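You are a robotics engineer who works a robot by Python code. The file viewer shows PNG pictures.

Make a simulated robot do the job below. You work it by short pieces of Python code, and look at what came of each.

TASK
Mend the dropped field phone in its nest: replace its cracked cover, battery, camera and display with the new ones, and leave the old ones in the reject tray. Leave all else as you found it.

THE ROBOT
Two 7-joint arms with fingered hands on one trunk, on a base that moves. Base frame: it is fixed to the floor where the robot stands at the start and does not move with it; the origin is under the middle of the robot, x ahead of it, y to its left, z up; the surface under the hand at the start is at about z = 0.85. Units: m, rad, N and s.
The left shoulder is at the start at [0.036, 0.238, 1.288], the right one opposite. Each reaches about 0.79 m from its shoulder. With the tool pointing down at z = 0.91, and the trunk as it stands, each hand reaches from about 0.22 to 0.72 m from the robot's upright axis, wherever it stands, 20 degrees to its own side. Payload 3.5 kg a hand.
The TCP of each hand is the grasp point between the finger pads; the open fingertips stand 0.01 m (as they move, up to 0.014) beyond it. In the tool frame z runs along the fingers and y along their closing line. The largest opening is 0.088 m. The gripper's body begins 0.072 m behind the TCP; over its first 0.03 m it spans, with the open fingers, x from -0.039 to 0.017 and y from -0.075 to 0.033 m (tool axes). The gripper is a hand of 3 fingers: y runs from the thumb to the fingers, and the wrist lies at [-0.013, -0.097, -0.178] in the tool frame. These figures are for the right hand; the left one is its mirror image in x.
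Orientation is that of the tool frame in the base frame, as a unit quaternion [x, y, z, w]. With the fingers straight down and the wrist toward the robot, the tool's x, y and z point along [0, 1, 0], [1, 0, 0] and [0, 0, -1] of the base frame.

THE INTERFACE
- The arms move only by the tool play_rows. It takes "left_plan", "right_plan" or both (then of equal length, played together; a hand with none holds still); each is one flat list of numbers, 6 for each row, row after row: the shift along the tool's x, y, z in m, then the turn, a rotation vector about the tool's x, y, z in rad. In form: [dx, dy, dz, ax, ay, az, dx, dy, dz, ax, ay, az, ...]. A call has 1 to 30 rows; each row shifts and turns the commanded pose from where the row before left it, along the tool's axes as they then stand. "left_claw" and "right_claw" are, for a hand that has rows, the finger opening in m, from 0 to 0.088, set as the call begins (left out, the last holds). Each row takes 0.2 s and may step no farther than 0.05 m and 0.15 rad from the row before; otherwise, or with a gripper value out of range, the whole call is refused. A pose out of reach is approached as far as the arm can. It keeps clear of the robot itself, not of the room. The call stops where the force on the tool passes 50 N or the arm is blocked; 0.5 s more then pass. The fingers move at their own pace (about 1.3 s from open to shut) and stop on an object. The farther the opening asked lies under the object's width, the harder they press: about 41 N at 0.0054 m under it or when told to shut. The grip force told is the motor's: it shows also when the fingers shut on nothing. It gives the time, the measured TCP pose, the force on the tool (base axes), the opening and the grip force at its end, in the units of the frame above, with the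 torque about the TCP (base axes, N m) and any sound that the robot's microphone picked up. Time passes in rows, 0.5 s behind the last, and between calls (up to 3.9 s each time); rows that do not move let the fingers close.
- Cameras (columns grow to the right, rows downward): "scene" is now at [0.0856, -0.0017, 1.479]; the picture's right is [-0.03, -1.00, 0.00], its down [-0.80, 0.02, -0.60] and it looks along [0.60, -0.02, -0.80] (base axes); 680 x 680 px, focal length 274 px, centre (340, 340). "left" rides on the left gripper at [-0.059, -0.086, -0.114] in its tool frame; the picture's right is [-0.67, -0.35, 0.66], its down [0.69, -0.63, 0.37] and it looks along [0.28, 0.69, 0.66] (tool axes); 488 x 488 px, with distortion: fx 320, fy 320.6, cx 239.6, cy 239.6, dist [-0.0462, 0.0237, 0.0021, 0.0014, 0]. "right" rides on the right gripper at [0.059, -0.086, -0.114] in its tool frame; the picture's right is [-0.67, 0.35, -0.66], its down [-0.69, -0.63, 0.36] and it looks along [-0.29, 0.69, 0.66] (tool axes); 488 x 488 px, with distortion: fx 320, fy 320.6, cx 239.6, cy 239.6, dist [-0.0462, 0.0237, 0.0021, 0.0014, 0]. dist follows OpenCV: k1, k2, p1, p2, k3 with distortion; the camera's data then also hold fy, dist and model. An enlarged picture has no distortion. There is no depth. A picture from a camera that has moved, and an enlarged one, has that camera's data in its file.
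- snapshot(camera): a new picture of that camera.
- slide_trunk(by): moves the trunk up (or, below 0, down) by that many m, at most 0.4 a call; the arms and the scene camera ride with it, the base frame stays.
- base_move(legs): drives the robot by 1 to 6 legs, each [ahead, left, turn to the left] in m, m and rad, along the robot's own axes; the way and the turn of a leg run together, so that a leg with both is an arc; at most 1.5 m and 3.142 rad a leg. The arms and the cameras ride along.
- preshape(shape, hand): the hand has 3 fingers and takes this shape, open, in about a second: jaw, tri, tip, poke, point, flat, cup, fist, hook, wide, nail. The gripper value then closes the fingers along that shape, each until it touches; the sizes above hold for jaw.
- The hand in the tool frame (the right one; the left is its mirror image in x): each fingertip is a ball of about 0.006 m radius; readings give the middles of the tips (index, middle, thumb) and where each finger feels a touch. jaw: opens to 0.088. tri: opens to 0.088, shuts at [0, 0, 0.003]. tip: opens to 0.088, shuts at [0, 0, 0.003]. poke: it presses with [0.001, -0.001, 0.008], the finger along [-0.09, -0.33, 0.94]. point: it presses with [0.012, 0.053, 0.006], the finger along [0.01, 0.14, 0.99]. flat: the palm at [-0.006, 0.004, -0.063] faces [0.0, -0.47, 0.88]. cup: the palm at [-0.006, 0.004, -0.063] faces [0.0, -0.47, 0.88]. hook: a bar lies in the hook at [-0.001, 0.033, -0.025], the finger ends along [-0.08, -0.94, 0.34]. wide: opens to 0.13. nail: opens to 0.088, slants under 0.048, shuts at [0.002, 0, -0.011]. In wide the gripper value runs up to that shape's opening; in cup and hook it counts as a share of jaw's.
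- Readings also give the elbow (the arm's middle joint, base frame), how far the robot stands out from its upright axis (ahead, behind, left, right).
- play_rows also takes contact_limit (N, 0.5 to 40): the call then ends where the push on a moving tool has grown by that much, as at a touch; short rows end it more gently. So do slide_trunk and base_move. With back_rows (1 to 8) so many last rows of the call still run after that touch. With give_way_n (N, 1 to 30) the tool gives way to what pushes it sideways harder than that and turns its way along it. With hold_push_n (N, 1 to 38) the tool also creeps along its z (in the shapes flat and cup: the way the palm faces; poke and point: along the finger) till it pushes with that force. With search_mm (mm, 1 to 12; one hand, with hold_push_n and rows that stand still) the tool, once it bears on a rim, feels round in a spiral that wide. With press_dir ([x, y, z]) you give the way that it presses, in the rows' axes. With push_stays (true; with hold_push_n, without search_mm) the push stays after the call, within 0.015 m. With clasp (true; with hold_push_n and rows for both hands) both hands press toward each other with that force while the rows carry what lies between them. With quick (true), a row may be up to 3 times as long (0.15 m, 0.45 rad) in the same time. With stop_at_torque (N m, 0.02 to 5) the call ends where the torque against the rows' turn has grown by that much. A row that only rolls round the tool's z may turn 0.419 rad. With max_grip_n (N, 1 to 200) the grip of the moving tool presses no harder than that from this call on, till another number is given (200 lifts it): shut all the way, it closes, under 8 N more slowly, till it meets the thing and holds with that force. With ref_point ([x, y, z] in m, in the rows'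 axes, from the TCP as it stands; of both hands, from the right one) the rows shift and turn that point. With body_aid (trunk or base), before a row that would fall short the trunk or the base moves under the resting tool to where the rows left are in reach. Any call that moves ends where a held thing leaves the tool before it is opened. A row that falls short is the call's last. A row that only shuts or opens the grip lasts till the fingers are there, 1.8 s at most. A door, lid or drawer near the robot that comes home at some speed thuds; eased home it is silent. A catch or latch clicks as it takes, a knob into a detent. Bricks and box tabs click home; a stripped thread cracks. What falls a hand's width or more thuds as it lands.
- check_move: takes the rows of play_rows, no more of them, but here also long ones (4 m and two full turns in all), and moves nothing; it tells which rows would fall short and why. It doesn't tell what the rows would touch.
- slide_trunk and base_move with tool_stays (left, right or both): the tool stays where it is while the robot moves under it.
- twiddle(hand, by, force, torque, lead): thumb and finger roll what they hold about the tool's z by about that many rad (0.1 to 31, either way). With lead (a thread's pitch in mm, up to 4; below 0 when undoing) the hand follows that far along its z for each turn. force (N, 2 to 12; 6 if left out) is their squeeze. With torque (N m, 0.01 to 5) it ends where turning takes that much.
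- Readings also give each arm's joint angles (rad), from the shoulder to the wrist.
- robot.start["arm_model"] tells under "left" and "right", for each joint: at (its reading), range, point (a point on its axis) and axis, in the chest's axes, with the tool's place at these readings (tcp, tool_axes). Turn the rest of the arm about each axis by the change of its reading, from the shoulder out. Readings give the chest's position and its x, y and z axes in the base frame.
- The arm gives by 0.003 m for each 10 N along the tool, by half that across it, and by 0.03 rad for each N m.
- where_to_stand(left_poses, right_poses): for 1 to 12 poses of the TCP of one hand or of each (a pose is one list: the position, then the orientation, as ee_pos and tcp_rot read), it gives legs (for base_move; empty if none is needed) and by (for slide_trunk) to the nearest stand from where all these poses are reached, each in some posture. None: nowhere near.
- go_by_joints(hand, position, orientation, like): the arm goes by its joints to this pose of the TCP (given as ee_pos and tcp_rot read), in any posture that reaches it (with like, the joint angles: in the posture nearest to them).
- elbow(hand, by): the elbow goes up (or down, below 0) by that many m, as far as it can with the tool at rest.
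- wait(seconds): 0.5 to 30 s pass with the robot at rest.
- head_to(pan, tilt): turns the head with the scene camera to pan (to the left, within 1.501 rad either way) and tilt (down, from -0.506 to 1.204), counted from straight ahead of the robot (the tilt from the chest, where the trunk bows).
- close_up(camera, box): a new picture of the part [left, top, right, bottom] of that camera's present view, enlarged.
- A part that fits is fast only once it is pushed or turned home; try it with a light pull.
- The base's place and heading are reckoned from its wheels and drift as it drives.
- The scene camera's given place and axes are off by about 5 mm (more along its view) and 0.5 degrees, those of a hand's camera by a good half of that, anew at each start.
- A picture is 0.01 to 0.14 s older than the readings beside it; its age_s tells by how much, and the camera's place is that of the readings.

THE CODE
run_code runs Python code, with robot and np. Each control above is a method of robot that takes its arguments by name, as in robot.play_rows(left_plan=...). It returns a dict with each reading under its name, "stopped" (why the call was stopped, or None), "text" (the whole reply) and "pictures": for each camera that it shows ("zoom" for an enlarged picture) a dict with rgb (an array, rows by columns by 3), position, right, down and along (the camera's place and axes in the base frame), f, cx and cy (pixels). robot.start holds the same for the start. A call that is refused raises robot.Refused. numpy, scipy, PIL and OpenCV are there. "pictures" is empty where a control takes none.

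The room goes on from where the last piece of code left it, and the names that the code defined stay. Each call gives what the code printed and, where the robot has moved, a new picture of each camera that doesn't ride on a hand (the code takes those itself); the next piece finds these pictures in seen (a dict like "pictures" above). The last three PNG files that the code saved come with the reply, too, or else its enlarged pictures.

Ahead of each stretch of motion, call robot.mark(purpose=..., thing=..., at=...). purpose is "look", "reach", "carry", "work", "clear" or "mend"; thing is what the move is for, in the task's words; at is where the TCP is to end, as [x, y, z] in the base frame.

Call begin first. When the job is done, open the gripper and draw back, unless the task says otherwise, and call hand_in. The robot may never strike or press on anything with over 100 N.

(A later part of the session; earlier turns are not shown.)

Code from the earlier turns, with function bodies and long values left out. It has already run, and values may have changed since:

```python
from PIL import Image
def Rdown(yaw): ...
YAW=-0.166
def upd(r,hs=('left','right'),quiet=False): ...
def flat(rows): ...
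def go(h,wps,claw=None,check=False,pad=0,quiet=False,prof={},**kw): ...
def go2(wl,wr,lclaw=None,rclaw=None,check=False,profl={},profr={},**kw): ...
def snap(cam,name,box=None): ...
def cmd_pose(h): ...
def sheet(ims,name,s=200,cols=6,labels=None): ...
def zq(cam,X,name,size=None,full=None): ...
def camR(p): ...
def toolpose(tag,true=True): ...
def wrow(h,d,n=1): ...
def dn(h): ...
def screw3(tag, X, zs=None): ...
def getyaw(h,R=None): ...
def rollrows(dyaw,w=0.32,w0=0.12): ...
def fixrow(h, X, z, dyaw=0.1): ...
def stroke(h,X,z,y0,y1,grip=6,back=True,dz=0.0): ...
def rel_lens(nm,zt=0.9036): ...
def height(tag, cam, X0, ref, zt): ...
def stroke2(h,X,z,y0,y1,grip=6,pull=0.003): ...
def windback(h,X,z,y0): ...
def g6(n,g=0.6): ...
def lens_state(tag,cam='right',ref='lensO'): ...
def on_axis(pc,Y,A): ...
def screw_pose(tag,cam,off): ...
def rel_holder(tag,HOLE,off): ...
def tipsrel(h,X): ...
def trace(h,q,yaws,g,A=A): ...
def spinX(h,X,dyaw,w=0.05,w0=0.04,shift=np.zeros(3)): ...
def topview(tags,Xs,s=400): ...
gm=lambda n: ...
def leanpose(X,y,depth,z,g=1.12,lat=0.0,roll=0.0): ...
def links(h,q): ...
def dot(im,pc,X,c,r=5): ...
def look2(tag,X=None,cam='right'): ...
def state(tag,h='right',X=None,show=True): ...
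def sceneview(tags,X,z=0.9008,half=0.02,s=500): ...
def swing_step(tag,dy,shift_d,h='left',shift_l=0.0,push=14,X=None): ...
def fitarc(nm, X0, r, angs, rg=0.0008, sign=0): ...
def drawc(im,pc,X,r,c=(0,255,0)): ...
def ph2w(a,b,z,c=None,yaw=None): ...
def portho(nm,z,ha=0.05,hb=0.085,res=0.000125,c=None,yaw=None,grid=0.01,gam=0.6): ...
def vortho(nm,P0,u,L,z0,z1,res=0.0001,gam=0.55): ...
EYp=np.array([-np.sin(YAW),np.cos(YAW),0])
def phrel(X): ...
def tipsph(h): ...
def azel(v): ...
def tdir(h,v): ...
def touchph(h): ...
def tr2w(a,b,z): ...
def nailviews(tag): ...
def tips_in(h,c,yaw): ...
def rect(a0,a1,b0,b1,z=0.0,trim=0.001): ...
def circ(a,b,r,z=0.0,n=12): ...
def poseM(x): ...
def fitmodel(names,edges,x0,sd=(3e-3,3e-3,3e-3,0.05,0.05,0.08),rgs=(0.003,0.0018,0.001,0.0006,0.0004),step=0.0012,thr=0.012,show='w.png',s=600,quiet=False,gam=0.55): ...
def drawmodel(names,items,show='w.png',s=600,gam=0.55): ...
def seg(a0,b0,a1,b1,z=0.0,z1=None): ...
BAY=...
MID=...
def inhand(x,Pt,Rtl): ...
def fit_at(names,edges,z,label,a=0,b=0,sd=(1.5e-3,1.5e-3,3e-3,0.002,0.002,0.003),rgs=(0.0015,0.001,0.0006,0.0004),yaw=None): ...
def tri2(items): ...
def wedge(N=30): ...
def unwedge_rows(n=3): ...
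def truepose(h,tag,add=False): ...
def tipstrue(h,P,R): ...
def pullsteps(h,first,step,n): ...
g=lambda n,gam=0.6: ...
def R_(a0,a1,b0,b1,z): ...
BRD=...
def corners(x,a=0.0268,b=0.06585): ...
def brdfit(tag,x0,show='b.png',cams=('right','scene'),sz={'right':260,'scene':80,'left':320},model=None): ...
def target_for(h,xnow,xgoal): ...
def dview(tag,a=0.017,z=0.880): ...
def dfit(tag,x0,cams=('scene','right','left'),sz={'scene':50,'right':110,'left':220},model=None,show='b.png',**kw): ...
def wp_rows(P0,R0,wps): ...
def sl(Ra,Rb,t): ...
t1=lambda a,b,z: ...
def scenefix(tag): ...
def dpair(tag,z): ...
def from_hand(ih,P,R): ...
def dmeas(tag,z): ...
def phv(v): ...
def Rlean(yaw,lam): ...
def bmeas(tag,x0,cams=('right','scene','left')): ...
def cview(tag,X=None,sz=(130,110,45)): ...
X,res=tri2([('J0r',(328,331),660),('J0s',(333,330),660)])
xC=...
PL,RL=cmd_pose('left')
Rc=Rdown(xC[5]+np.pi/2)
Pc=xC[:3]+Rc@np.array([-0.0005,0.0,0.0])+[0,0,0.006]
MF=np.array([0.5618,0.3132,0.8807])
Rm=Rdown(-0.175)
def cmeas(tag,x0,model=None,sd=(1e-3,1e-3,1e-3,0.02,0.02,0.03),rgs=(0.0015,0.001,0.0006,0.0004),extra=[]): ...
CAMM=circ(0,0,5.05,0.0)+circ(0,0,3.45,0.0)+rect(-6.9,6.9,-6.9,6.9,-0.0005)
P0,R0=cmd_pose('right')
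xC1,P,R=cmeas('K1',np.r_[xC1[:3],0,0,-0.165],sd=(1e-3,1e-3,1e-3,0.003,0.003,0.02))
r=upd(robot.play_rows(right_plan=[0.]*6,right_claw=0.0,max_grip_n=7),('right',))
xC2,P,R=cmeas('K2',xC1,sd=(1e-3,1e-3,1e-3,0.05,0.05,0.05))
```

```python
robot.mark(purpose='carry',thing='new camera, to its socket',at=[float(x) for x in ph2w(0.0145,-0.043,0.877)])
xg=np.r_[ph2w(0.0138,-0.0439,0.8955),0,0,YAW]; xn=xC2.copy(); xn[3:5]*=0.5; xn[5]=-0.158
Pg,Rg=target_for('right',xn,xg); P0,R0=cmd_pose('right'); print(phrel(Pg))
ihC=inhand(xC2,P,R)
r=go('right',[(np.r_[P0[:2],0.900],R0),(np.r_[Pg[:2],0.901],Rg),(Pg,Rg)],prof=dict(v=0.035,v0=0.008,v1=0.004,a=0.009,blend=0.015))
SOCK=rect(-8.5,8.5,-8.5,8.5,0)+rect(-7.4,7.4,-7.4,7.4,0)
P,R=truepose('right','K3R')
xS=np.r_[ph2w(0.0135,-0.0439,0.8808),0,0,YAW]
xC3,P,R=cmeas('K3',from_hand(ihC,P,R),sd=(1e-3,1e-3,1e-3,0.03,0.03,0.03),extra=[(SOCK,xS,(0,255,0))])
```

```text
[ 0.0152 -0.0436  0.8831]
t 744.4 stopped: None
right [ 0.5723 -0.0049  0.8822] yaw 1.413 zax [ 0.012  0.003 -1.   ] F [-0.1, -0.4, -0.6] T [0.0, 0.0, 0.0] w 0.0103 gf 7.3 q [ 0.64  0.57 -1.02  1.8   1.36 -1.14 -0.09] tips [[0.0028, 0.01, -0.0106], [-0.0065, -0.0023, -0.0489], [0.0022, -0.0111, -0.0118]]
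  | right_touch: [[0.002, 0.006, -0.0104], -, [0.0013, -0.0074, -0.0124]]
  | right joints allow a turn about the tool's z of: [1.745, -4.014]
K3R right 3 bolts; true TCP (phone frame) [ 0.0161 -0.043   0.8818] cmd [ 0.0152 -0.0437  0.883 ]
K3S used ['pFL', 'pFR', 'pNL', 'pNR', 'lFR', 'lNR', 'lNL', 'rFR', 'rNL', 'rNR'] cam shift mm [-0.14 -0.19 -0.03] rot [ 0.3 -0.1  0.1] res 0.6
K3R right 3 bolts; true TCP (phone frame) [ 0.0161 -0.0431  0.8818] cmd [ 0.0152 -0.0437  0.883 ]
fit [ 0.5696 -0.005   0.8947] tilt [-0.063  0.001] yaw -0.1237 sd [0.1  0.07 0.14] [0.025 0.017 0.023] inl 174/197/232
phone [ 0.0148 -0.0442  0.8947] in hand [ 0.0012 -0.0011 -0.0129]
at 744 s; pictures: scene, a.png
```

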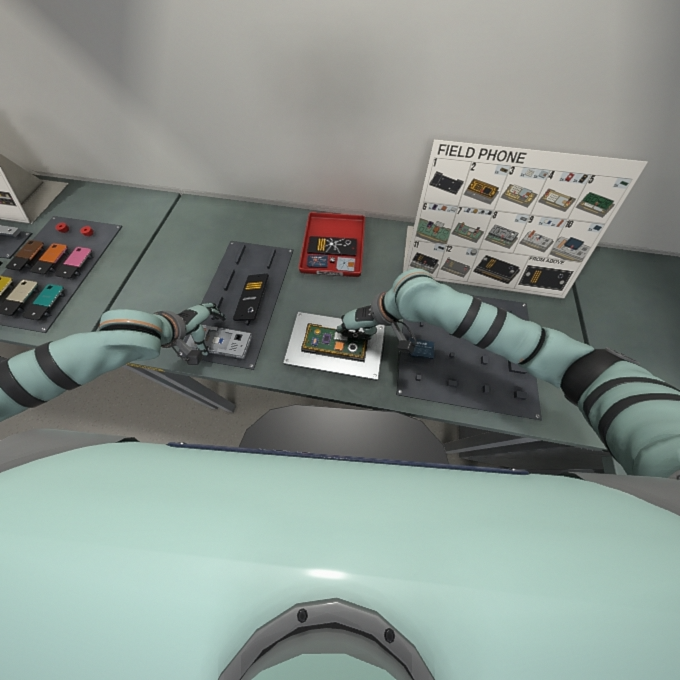

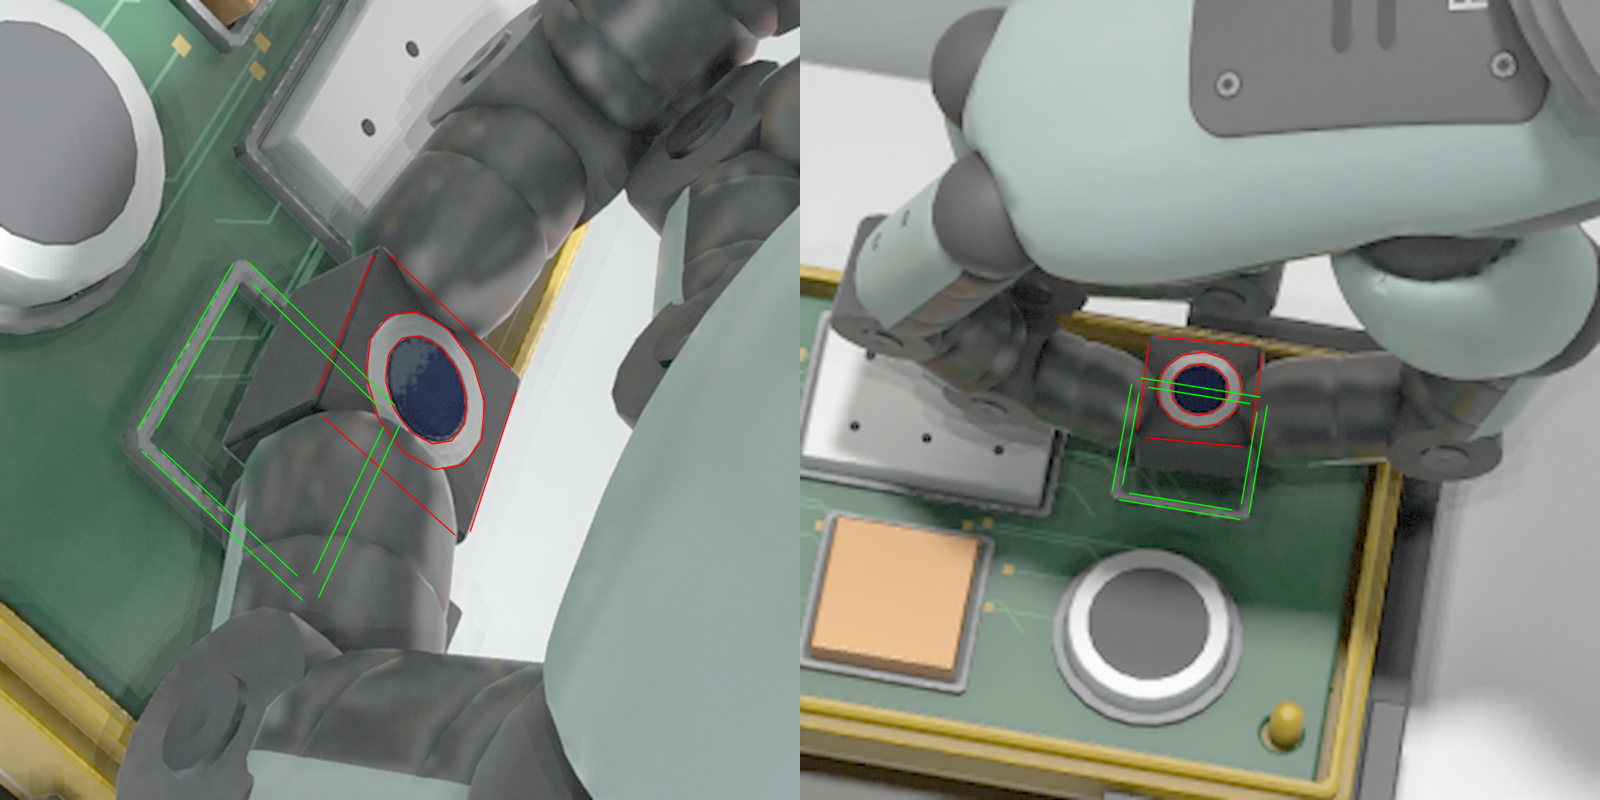

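```python
def camfull(h): return CAMM+seg(-6.9,-6,-6.9,6,-h)+seg(-6.9,-6.9,-6.9,-6.9,-0.0012,-h+0.0005)+seg(-6.9,6.9,-6.9,6.9,-0.0012,-h+0.0005)
for h in (0.008,0.0085,0.009,0.0095):
    print(h,end=' '); fitmodel(['K0r','K0s'],camfull(h)+seg(-6,-6.9,2,-6.9,-h),[0.4804,-0.147,0.8764,0,0,-0.168],sd=(1e-3,1e-3,1e-3,0.03,0.03,0.03),show=None,rgs=(0.0008,0.0005,0.0003),step=0.0008)
CAMF=camfull(0.0085)
xC3=fitmodel(['K3r','K3s'],CAMF,xC3,sd=(1e-3,1e-3,1e-3,0.05,0.05,0.05),show=None,rgs=(0.001,0.0006,0.0004),step=0.0008)
def foot(x,h=0.0085): return phrel(x[:3]+poseM(x)@np.array([0,0,-h]))
print(foot(xC3).round(4))
drawmodel(['K0r','K3r','K3s'],[(CAMF,xC3,(255,0,0)),(CAMF,np.array([0.4804,-0.147,0.8764,0,0,-0.168]),(255,0,0))],'a.png',660,0.4)
```

```text
0.008 fit [ 0.4805 -0.147   0.8762] tilt [-0.013  0.031] yaw -0.1791 sd [0.07 0.05 0.11] [0.019 0.018 0.012] inl 221/249/310
0.0085 fit [ 0.4805 -0.147   0.8763] tilt [-0.011  0.009] yaw -0.1792 sd [0.07 0.05 0.1 ] [0.017 0.015 0.01 ] inl 247/257/314
0.009 fit [ 0.4805 -0.147   0.8763] tilt [-0.007 -0.004] yaw -0.1806 sd [0.07 0.05 0.1 ] [0.016 0.013 0.01 ] inl 250/258/318
0.0095 fit [ 0.4805 -0.147   0.8763] tilt [-0.013 -0.02 ] yaw -0.1834 sd [0.07 0.05 0.1 ] [0.016 0.013 0.011] inl 243/252/318
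fit [ 0.5696 -0.005   0.8946] tilt [-0.063  0.008] yaw -0.1490 sd [0.09 0.06 0.14] [0.02  0.015 0.013] inl 219/256/294
[ 0.0147 -0.0447  0.8861]
at 744 s; pictures: a.png
```

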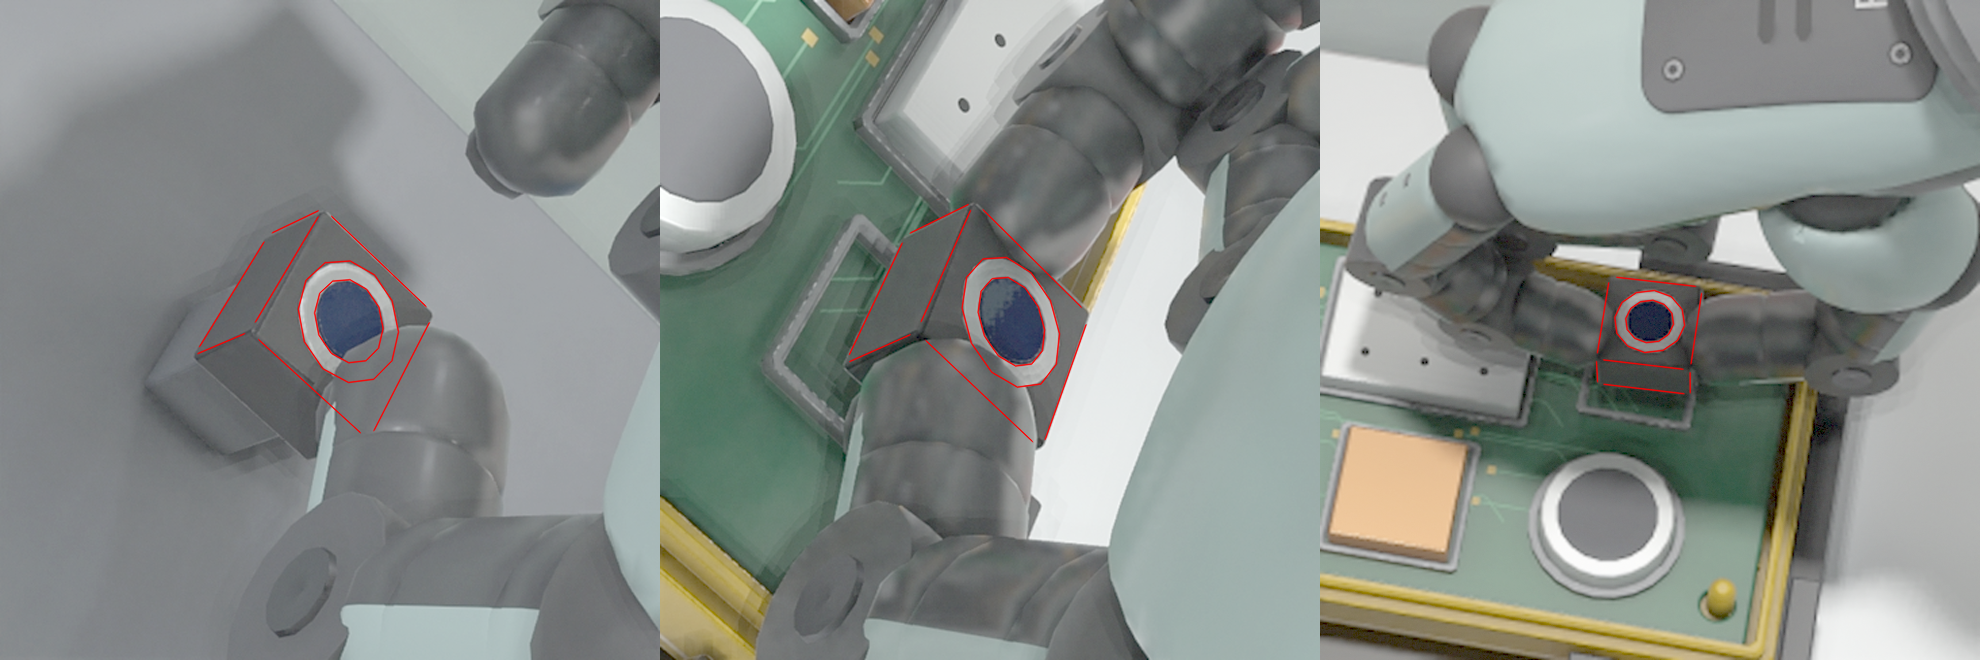

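```python
CAMF=camfull(0.0088)
xn=xC3.copy(); xn[3]=-0.053; xn[4]=0.0; xn[5]=-0.146
xg=np.r_[ph2w(0.0138,-0.0439,0.8915),0,0,YAW]; xn[:3]=xC3[:3]
Pg,Rg=target_for('right',xn,xg); P0,R0=cmd_pose('right')
ihC=inhand(xC3,*toolpose('K3R'))
r=upd(robot.play_rows(right_plan=flat(wp_rows(P0,R0,[((P0+Pg)/2,sl(R0,Rg,0.5)),(Pg,Rg)]))),('right',))
def cm2(tag):
    P,R=truepose('right',tag+'R'); x,P,R=cmeas(tag,from_hand(ihC,P,R),model=CAMF,sd=(1e-3,1e-3,1e-3,0.04,0.04,0.04),rgs=(0.001,0.0006,0.0004),extra=[(SOCK,xS,(0,255,0))])
    print('foot off socket mm',((foot(x,0.0088)-phrel(xS[:3]))*1000).round(2)); return x
xC4=cm2('K4')
```

```text
t 745.3 stopped: None
right [ 0.5695 -0.003   0.8776] yaw 1.391 zax [ 0.023  0.058 -0.998] F [-1.0, 0.2, 0.2] T [0.01, -0.02, -0.01] w 0.0101 gf 6.6 q [ 0.6   0.58 -1.    1.8   1.34 -1.08 -0.14] tips [[0.0028, 0.01, -0.0106], [-0.0065, -0.0023, -0.0489], [0.0022, -0.0111, -0.0118]]
  | right_touch: [[0.0018, 0.0058, -0.0099], -, [0.0019, -0.0087, -0.0118]]
  | right joints allow a turn about the tool's z of: [1.745, -4.014]
K4R right 3 bolts; true TCP (phone frame) [ 0.0149 -0.0422  0.8786] cmd [ 0.0143 -0.0429  0.8799]
K4S used ['pFL', 'pNL', 'pNR', 'lFR', 'lNR', 'lNL', 'rFR', 'rNL', 'rNR'] cam shift mm [-0.19 -0.13  0.  ] rot [0.3 0.  0.2] res 0.5
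K4R right 3 bolts; true TCP (phone frame) [ 0.0149 -0.0423  0.8786] cmd [ 0.0143 -0.0429  0.8799]
fit [ 0.5682 -0.0048  0.8913] tilt [-0.003 -0.01 ] yaw -0.1862 sd [0.09 0.07 0.13] [0.02  0.014 0.014] inl 231/250/294
phone [ 0.0133 -0.0443  0.8913] in hand [ 0.0014 -0.0012 -0.0128]
foot off socket mm [-0.07 -0.45  1.69]
at 745 s; pictures: scene, a.png
```

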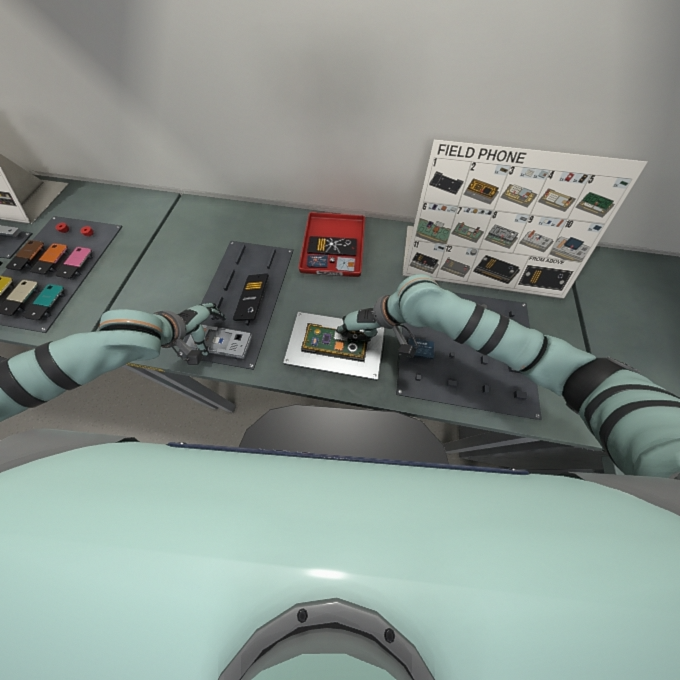

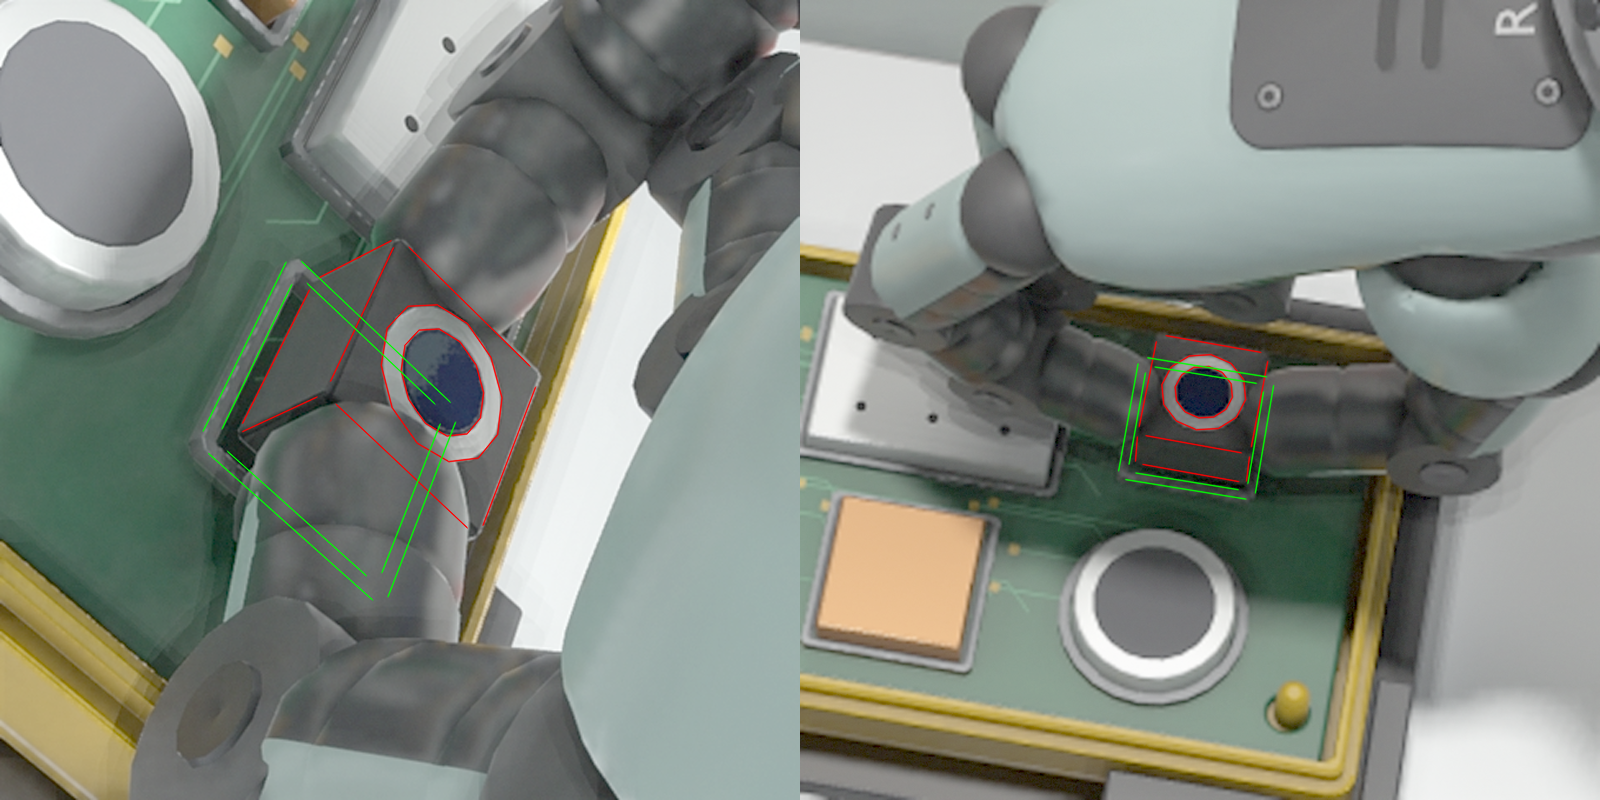

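```python
P0,R0=cmd_pose('right')
rows=[np.r_[R0.T@(0.0003*EYp+[0,0,-0.0015]),0,0,-0.012]]+[np.r_[R0.T@np.array([0,0,-0.0015]),0,0,0]]*3
r=upd(robot.play_rows(right_plan=flat(rows),contact_limit=2.5),('right',))
print(touchph('right'))
xC5=cm2('K5')
```

```text
t 746.6 stopped: stopped in row 4 (right hand): the force on the tool changed by as much as was asked; the commanded pose now lies on the row's line, as far along as the tool got
right [ 0.5713 -0.0041  0.8765] yaw 1.397 zax [ 0.019  0.06  -0.998] F [0.2, 0.3, 0.7] T [0.04, -0.01, -0.02] w 0.0101 gf 6.7 q [ 0.6   0.58 -1.    1.79  1.35 -1.08 -0.16] tips [[0.0028, 0.01, -0.0106], [-0.0065, -0.0023, -0.0489], [0.0022, -0.0125, -0.0114]]
  | right_touch: [[0.002, 0.0081, -0.0088], -, [0.0024, -0.0077, -0.0109]]
  | right joints allow a turn about the tool's z of: [1.745, -4.014]
  | heard: snap
  | stopped in row 4 (right hand): the force on the tool changed by as much as was asked; the commanded pose now lies on the row's line, as far along as the tool got
[array([ 0.0143, -0.0355,  0.8858]), None, array([ 0.0137, -0.0514,  0.8869])]
K5R right 3 bolts; true TCP (phone frame) [ 0.0149 -0.0421  0.8762] cmd [ 0.0143 -0.0424  0.877 ]
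K5S used ['pFL', 'pNL', 'pNR', 'lFR', 'lNR', 'lNL', 'rFR', 'rNL', 'rNR'] cam shift mm [-0.18 -0.16 -0.06] rot [ 0.3 -0.   0.1] res 0.5
K5R right 3 bolts; true TCP (phone frame) [ 0.015  -0.0421  0.8761] cmd [ 0.0143 -0.0424  0.877 ]
fit [ 0.5684 -0.0047  0.8888] tilt [-0.02   0.012] yaw -0.1490 sd [0.1  0.07 0.15] [0.024 0.017 0.021] inl 184/248/294
phone [ 0.0135 -0.0441  0.8888] in hand [ 0.0013 -0.0013 -0.0127]
foot off socket mm [-0.12 -0.41 -0.84]
at 747 s; pictures: scene, a.png
```

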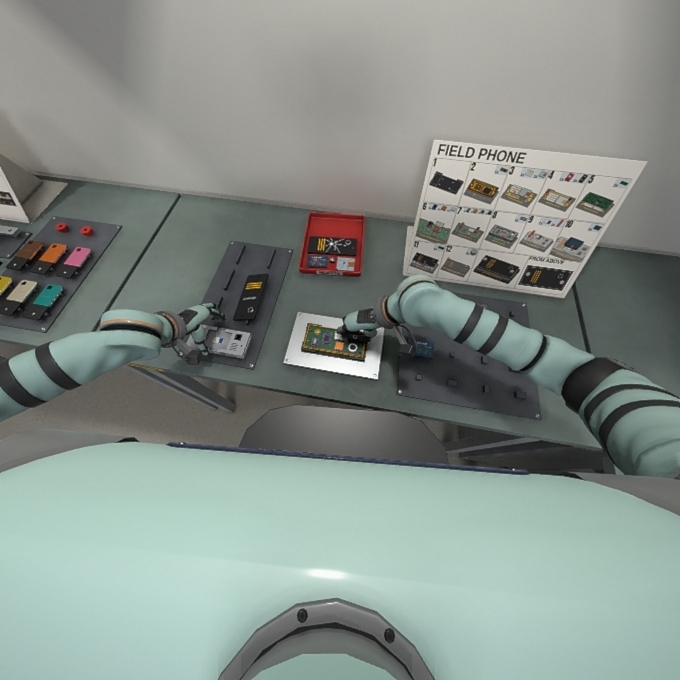

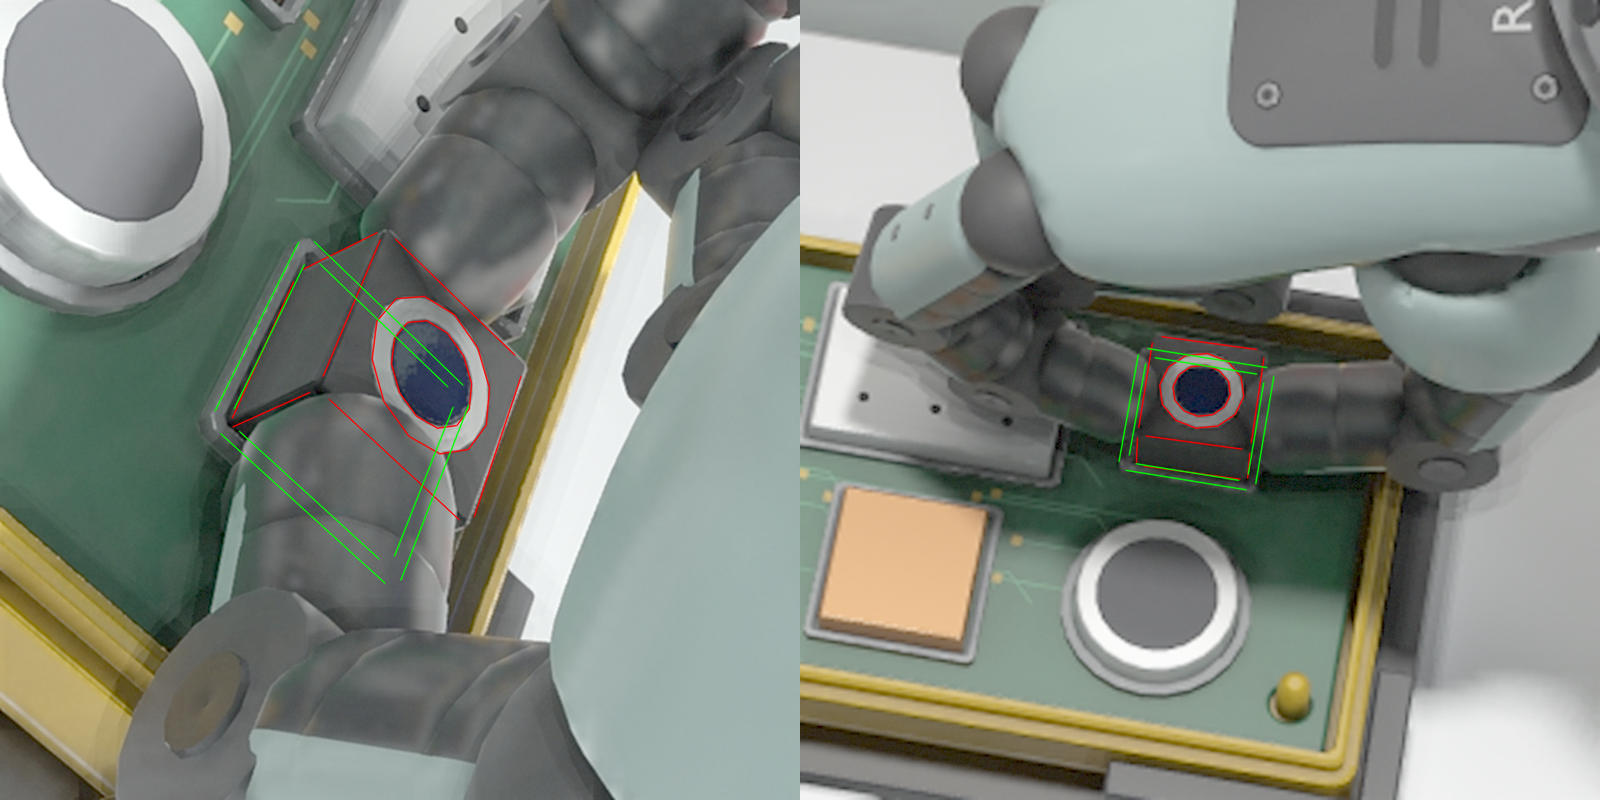

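```python
robot.mark(purpose='work',thing='new camera, pressed home and tried',at=[float(x) for x in cmd_pose('right')[0]])
r=upd(robot.play_rows(right_plan=[0.]*6*3,hold_push_n=4,press_dir=dn('right')),('right',))
xC6=cm2('K6'); P0=cmd_pose('right')[0]
r=upd(robot.play_rows(right_plan=wrow('right',[0,0,0.8790-P0[2]],1)),('right',))
xC7=cm2('K7')
sheet([g('K6r',0.45),g('K7r',0.45)],'b.png',s=800,cols=2)
```

```text
t 747.3 stopped: None
right [ 0.5714 -0.0038  0.8763] yaw 1.399 zax [ 0.019  0.063 -0.998] F [1.6, -0.8, 3.8] T [-0.01, -0.03, 0.01] w 0.0103 gf 6.9 q [ 0.6   0.58 -1.    1.79  1.35 -1.07 -0.16] tips [[0.0028, 0.01, -0.0106], [-0.0065, -0.0023, -0.0489], [0.0022, -0.0125, -0.0114]]
  | left_mean force: [0.28, 0.07, 0.17]
  | right_mean force: [0.22, -0.58, 2.36]
  | right_touch: [[0.0019, 0.0091, -0.0085], -, [0.0009, -0.0085, -0.0098]]
  | right joints allow a turn about the tool's z of: [1.745, -4.014]
K6R right 2 bolts; true TCP (phone frame) [ 0.0151 -0.0428  0.8764] cmd [ 0.0144 -0.0425  0.8746]
K6S used ['pFL', 'pNL', 'pNR', 'lFR', 'lNR', 'lNL', 'rFR', 'rNL', 'rNR'] cam shift mm [-0.12 -0.1  -0.1 ] rot [ 0.3 -0.   0.1] res 0.5
K6R right 2 bolts; true TCP (phone frame) [ 0.0151 -0.0429  0.8765] cmd [ 0.0144 -0.0425  0.8746]
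fit [ 0.569  -0.0046  0.8881] tilt [-0.012  0.013] yaw -0.1679 sd [0.11 0.08 0.16] [0.024 0.017 0.016] inl 210/241/294
phone [ 0.0141 -0.0439  0.8881] in hand [ 0.0009 -0.0003 -0.0117]
foot off socket mm [ 0.46 -0.12 -1.51]
t 748.0 stopped: None
right [ 0.5703 -0.003   0.8795] yaw 1.397 zax [ 0.021  0.056 -0.998] F [-0.1, 0.1, -0.1] T [-0.02, -0.03, 0.01] w 0.01 gf 7.1 q [ 0.61  0.58 -1.    1.8   1.35 -1.08 -0.14] tips [[0.0028, 0.01, -0.0106], [-0.0065, -0.0023, -0.0489], [0.0022, -0.0125, -0.0114]]
  | right_touch: [[0.0013, 0.0059, -0.0099], -, [0.0016, -0.0074, -0.011]]
  | right joints allow a turn about the tool's z of: [1.745, -4.014]
K7R right 3 bolts; true TCP (phone frame) [ 0.0152 -0.0418  0.8792] cmd [ 0.0145 -0.0425  0.879 ]
K7S used ['pFL', 'pNL', 'pNR', 'lFR', 'lNR', 'lNL', 'rFR', 'rNL', 'rNR'] cam shift mm [-0.06 -0.13 -0.1 ] rot [ 0.3 -0.1  0.1] res 0.4
K7R right 3 bolts; true TCP (phone frame) [ 0.0152 -0.0418  0.8792] cmd [ 0.0145 -0.0425  0.879 ]
fit [ 0.5685 -0.0044  0.8917] tilt [-0.035 -0.029] yaw -0.1226 sd [0.1  0.07 0.14] [0.024 0.018 0.019] inl 206/247/294
phone [ 0.0136 -0.0438  0.8917] in hand [ 0.0015 -0.0012 -0.0126]
foot off socket mm [ 0.32 -0.21  2.1 ]
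at 748 s; pictures: scene, a.png, b.png
```

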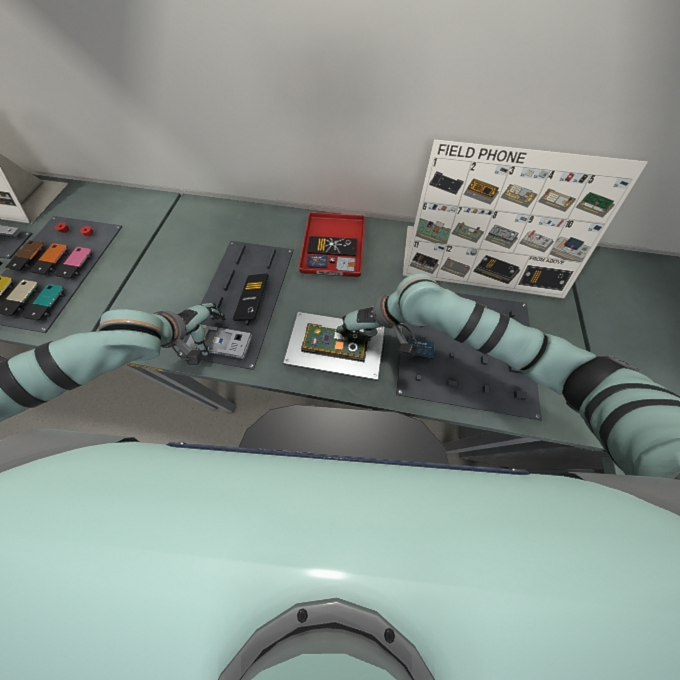

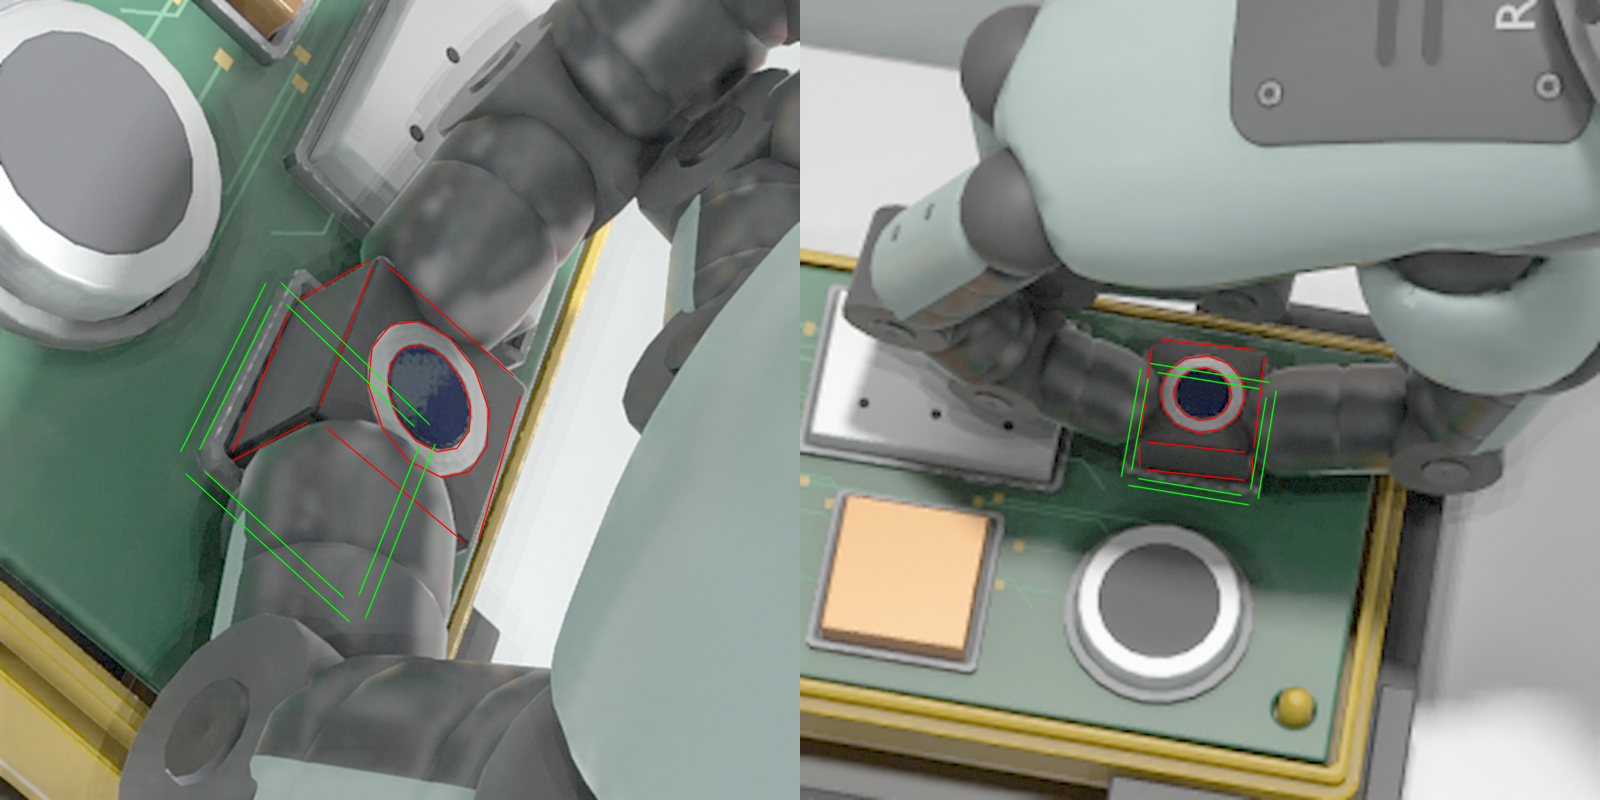

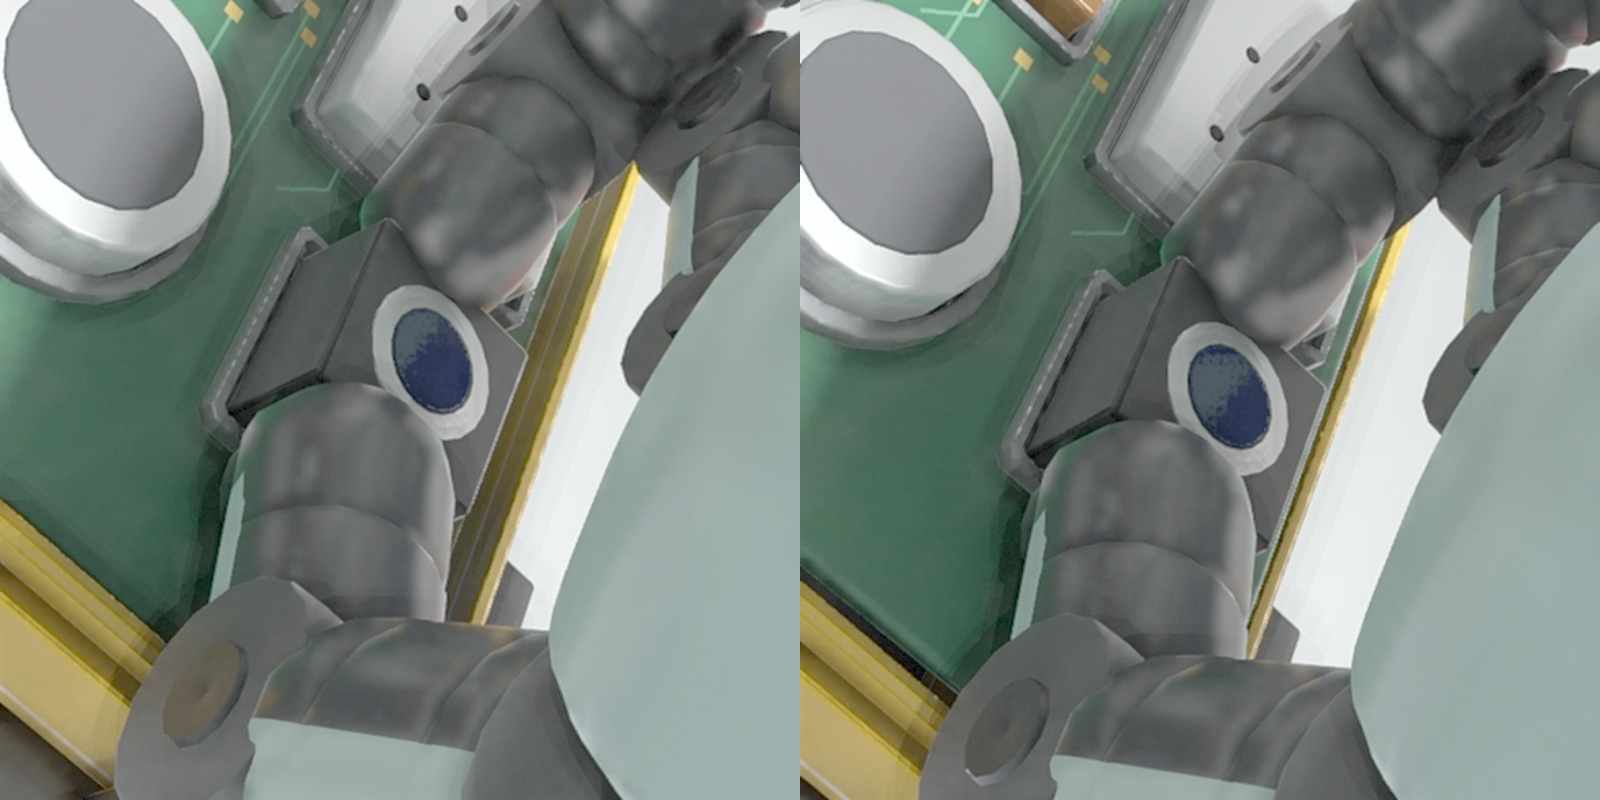

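```python
r=upd(robot.play_rows(right_plan=wrow('right',[0,0,-0.003],1)+[0.]*12,hold_push_n=3,press_dir=dn('right')),('right',))
robot.mark(purpose='clear',thing='new camera',at=[0.535,-0.15,0.915])
r=upd(robot.play_rows(right_plan=[0.]*6+wrow('right',[0,0,0.005],1)+wrow('right',[0,0,0.014],2),right_claw=0.0155),('right',))
P0,R0=cmd_pose('right')
r=go('right',[(P0+[0,-0.01,0.018],R0),(np.array([0.545,-0.15,0.915]),Rdown(1.0))],claw=0.048,prof=dict(v=0.035,v0=0.012,v1=0.006,a=0.012,blend=0.02))
scenefix('L0S'); truepose('right','L0R'); snap('right','L0f')
zq('scene',ph2w(0,0,0.88),'L0s',size=72); zq('right',ph2w(0,-0.02,0.88),'L0r',size=150)
sheet([g('L0s'),g('L0r')],'a.png',s=900,cols=2)
```

```text
t 748.8 stopped: None
right [ 0.5716 -0.0025  0.8767] yaw 1.399 zax [ 0.021  0.058 -0.998] F [-0.7, 0.1, 3.6] T [0.01, 0.0, 0.02] w 0.0104 gf 6.9 q [ 0.6   0.58 -1.    1.79  1.35 -1.07 -0.16] tips [[0.0028, 0.01, -0.0106], [-0.0065, -0.0023, -0.0489], [0.0022, -0.0125, -0.0114]]
  | left_mean force: [0.06, 0.08, 0.11]
  | right_mean force: [-0.2, -0.44, 3.72]
  | right_touch: [[0.0005, 0.008, -0.0079], -, [0.0007, -0.0092, -0.0105]]
  | right joints allow a turn about the tool's z of: [1.745, -4.014]
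t 750.4 stopped: None
right [ 0.5709 -0.0042  0.8933] yaw 1.397 zax [ 0.019  0.059 -0.998] F [0.3, -0.3, -0.5] T [-0.02, 0.01, -0.01] w 0.0164 gf 0.1 q [ 0.63  0.6  -0.99  1.83  1.37 -1.1  -0.11] tips [[0.0024, 0.0137, -0.0105], [-0.0072, -0.0039, -0.0418], [0.0012, -0.0137, -0.0129]]
  | right joints allow a turn about the tool's z of: [1.745, -4.014]
t 752.2 stopped: None
right [ 0.5458 -0.1511  0.9151] yaw 1.001 zax [ 0.004 -0.001 -1.   ] F [0.0, -0.1, -0.3] T [0.03, 0.0, 0.03] w 0.048 gf 0.1 q [ 0.36  1.01 -0.79  2.15  1.24 -1.05  0.2 ] tips [[-0.0001, 0.0302, -0.0109], [-0.0068, -0.0036, -0.0404], [-0.0001, -0.0314, -0.0106]]
  | right joints allow a turn about the tool's z of: [2.094, -4.363]
L0S used ['pFL', 'pFR', 'pNL', 'pNR', 'lFR', 'lNR', 'rFL', 'rNL', 'rNR'] cam shift mm [-0.07 -0.19 -0.12] rot [ 0.2 -0.   0.2] res 0.4
L0R right 3 bolts; true TCP (phone frame) [ 0.0161 -0.1919  0.9156] cmd [ 0.0145 -0.1913  0.915 ]
at 752 s; pictures: scene, L0f.png, a.png
```

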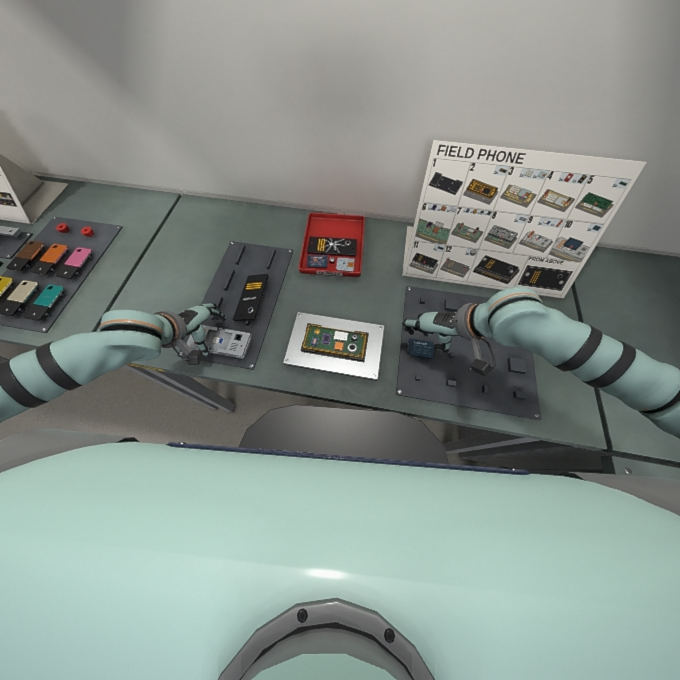

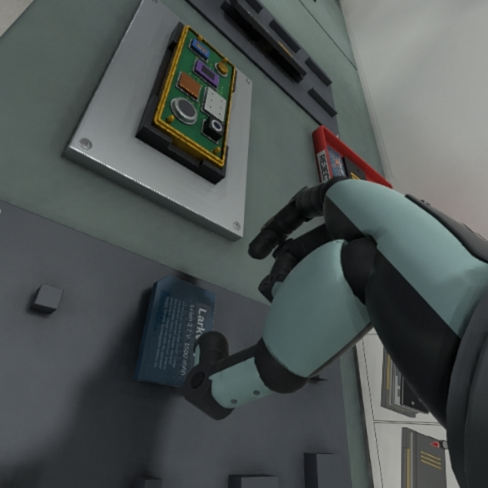

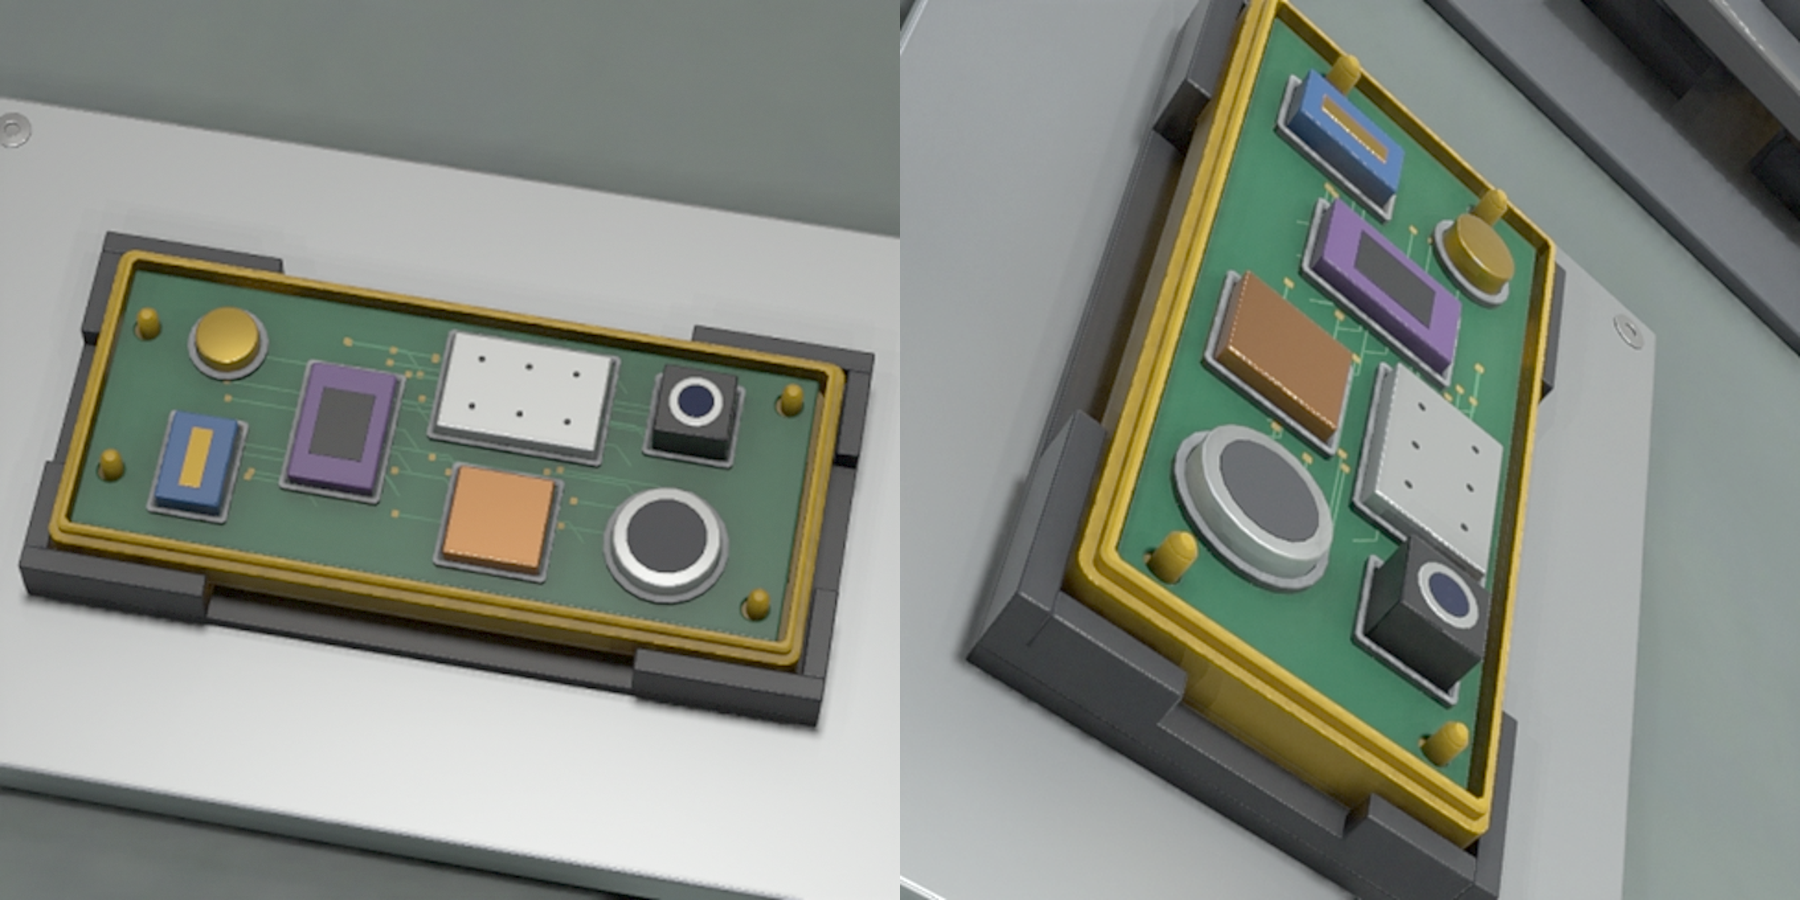

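```python
xB13=fitmodel(['L0s','L0r'],BRD,[*ph2w(0,0.0003,0.8797),0,0,YAW],show=None,rgs=(0.0015,0.001,0.0006,0.0004)); print(phrel(xB13[:3]).round(4))
Image.fromarray(np.vstack([portho('L0s',0.8812,ha=0.034,hb=0.075,res=0.0001),portho('L0r',0.8812,ha=0.034,hb=0.075,res=0.0001)])).save('a.png')
P,R=truepose('left','M0L'); zq('left',MF,'M0l',size=380); zq('scene',MF,'M0s',size=80)
xM=fitmodel(['M0l','M0s'],MID,[*MF,0,0,-0.175],show='b.png',s=900); print(inhand(xM,P,R)[0].round(4))
print([(p*1000).round(1).tolist()+(q*1000).round(1).tolist() for p,q in MID[:14]], len(MID), len(BAY))
```

```text
fit [0.5623 0.0413 0.8794] tilt [0.008 0.023] yaw -0.1705 sd [0.06 0.05 0.07] [0.002 0.003 0.002] inl 403/422/424
[-0.0002  0.0002  0.8794]
M0L left 2 bolts; true TCP (phone frame) [-0.045   0.2699  0.9041] cmd [-0.0451  0.2702  0.903 ]
fit [0.5613 0.3128 0.8811] tilt [ 0.001 -0.   ] yaw -0.1740 sd [0.1  0.06 0.17] [0.003 0.004 0.002] inl 327/376/556
[-0.002  -0.0009  0.023 ]
[[21.3, 30.0, 0.0, 21.3, 12.5, 0.0], [21.3, -9.5, 0.0, 21.3, -26.5, 0.0], [-21.3, 24.0, 0.0, -21.3, 12.5, 0.0], [-21.3, -9.5, 0.0, -21.3, -26.5, 0.0], [-20.0, -27.7, 0.0, 20.0, -27.7, 0.0], [-14.0, 30.9, 0.0, 20.0, 30.9, 0.0], [7.1, -52.3, 0.0, 21.3, -52.3, 0.0], [22.3, -51.3, 0.0, 22.3, -37.2, 0.0], [21.3, -36.2, 0.0, 7.1, -36.2, 0.0], [6.1, -37.2, 0.0, 6.1, -51.3, 0.0], [8.2, 59.5, 0.0, 7.9, 60.6, 0.0], [7.9, 60.6, 0.0, 7.0, 61.5, 0.0], [7.0, 61.5, 0.0, 5.9, 61.8, 0.0], [5.9, 61.8, 0.0, 4.8, 61.5, 0.0]] 42 6
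at 752 s; pictures: scene, a.png, b.png
```

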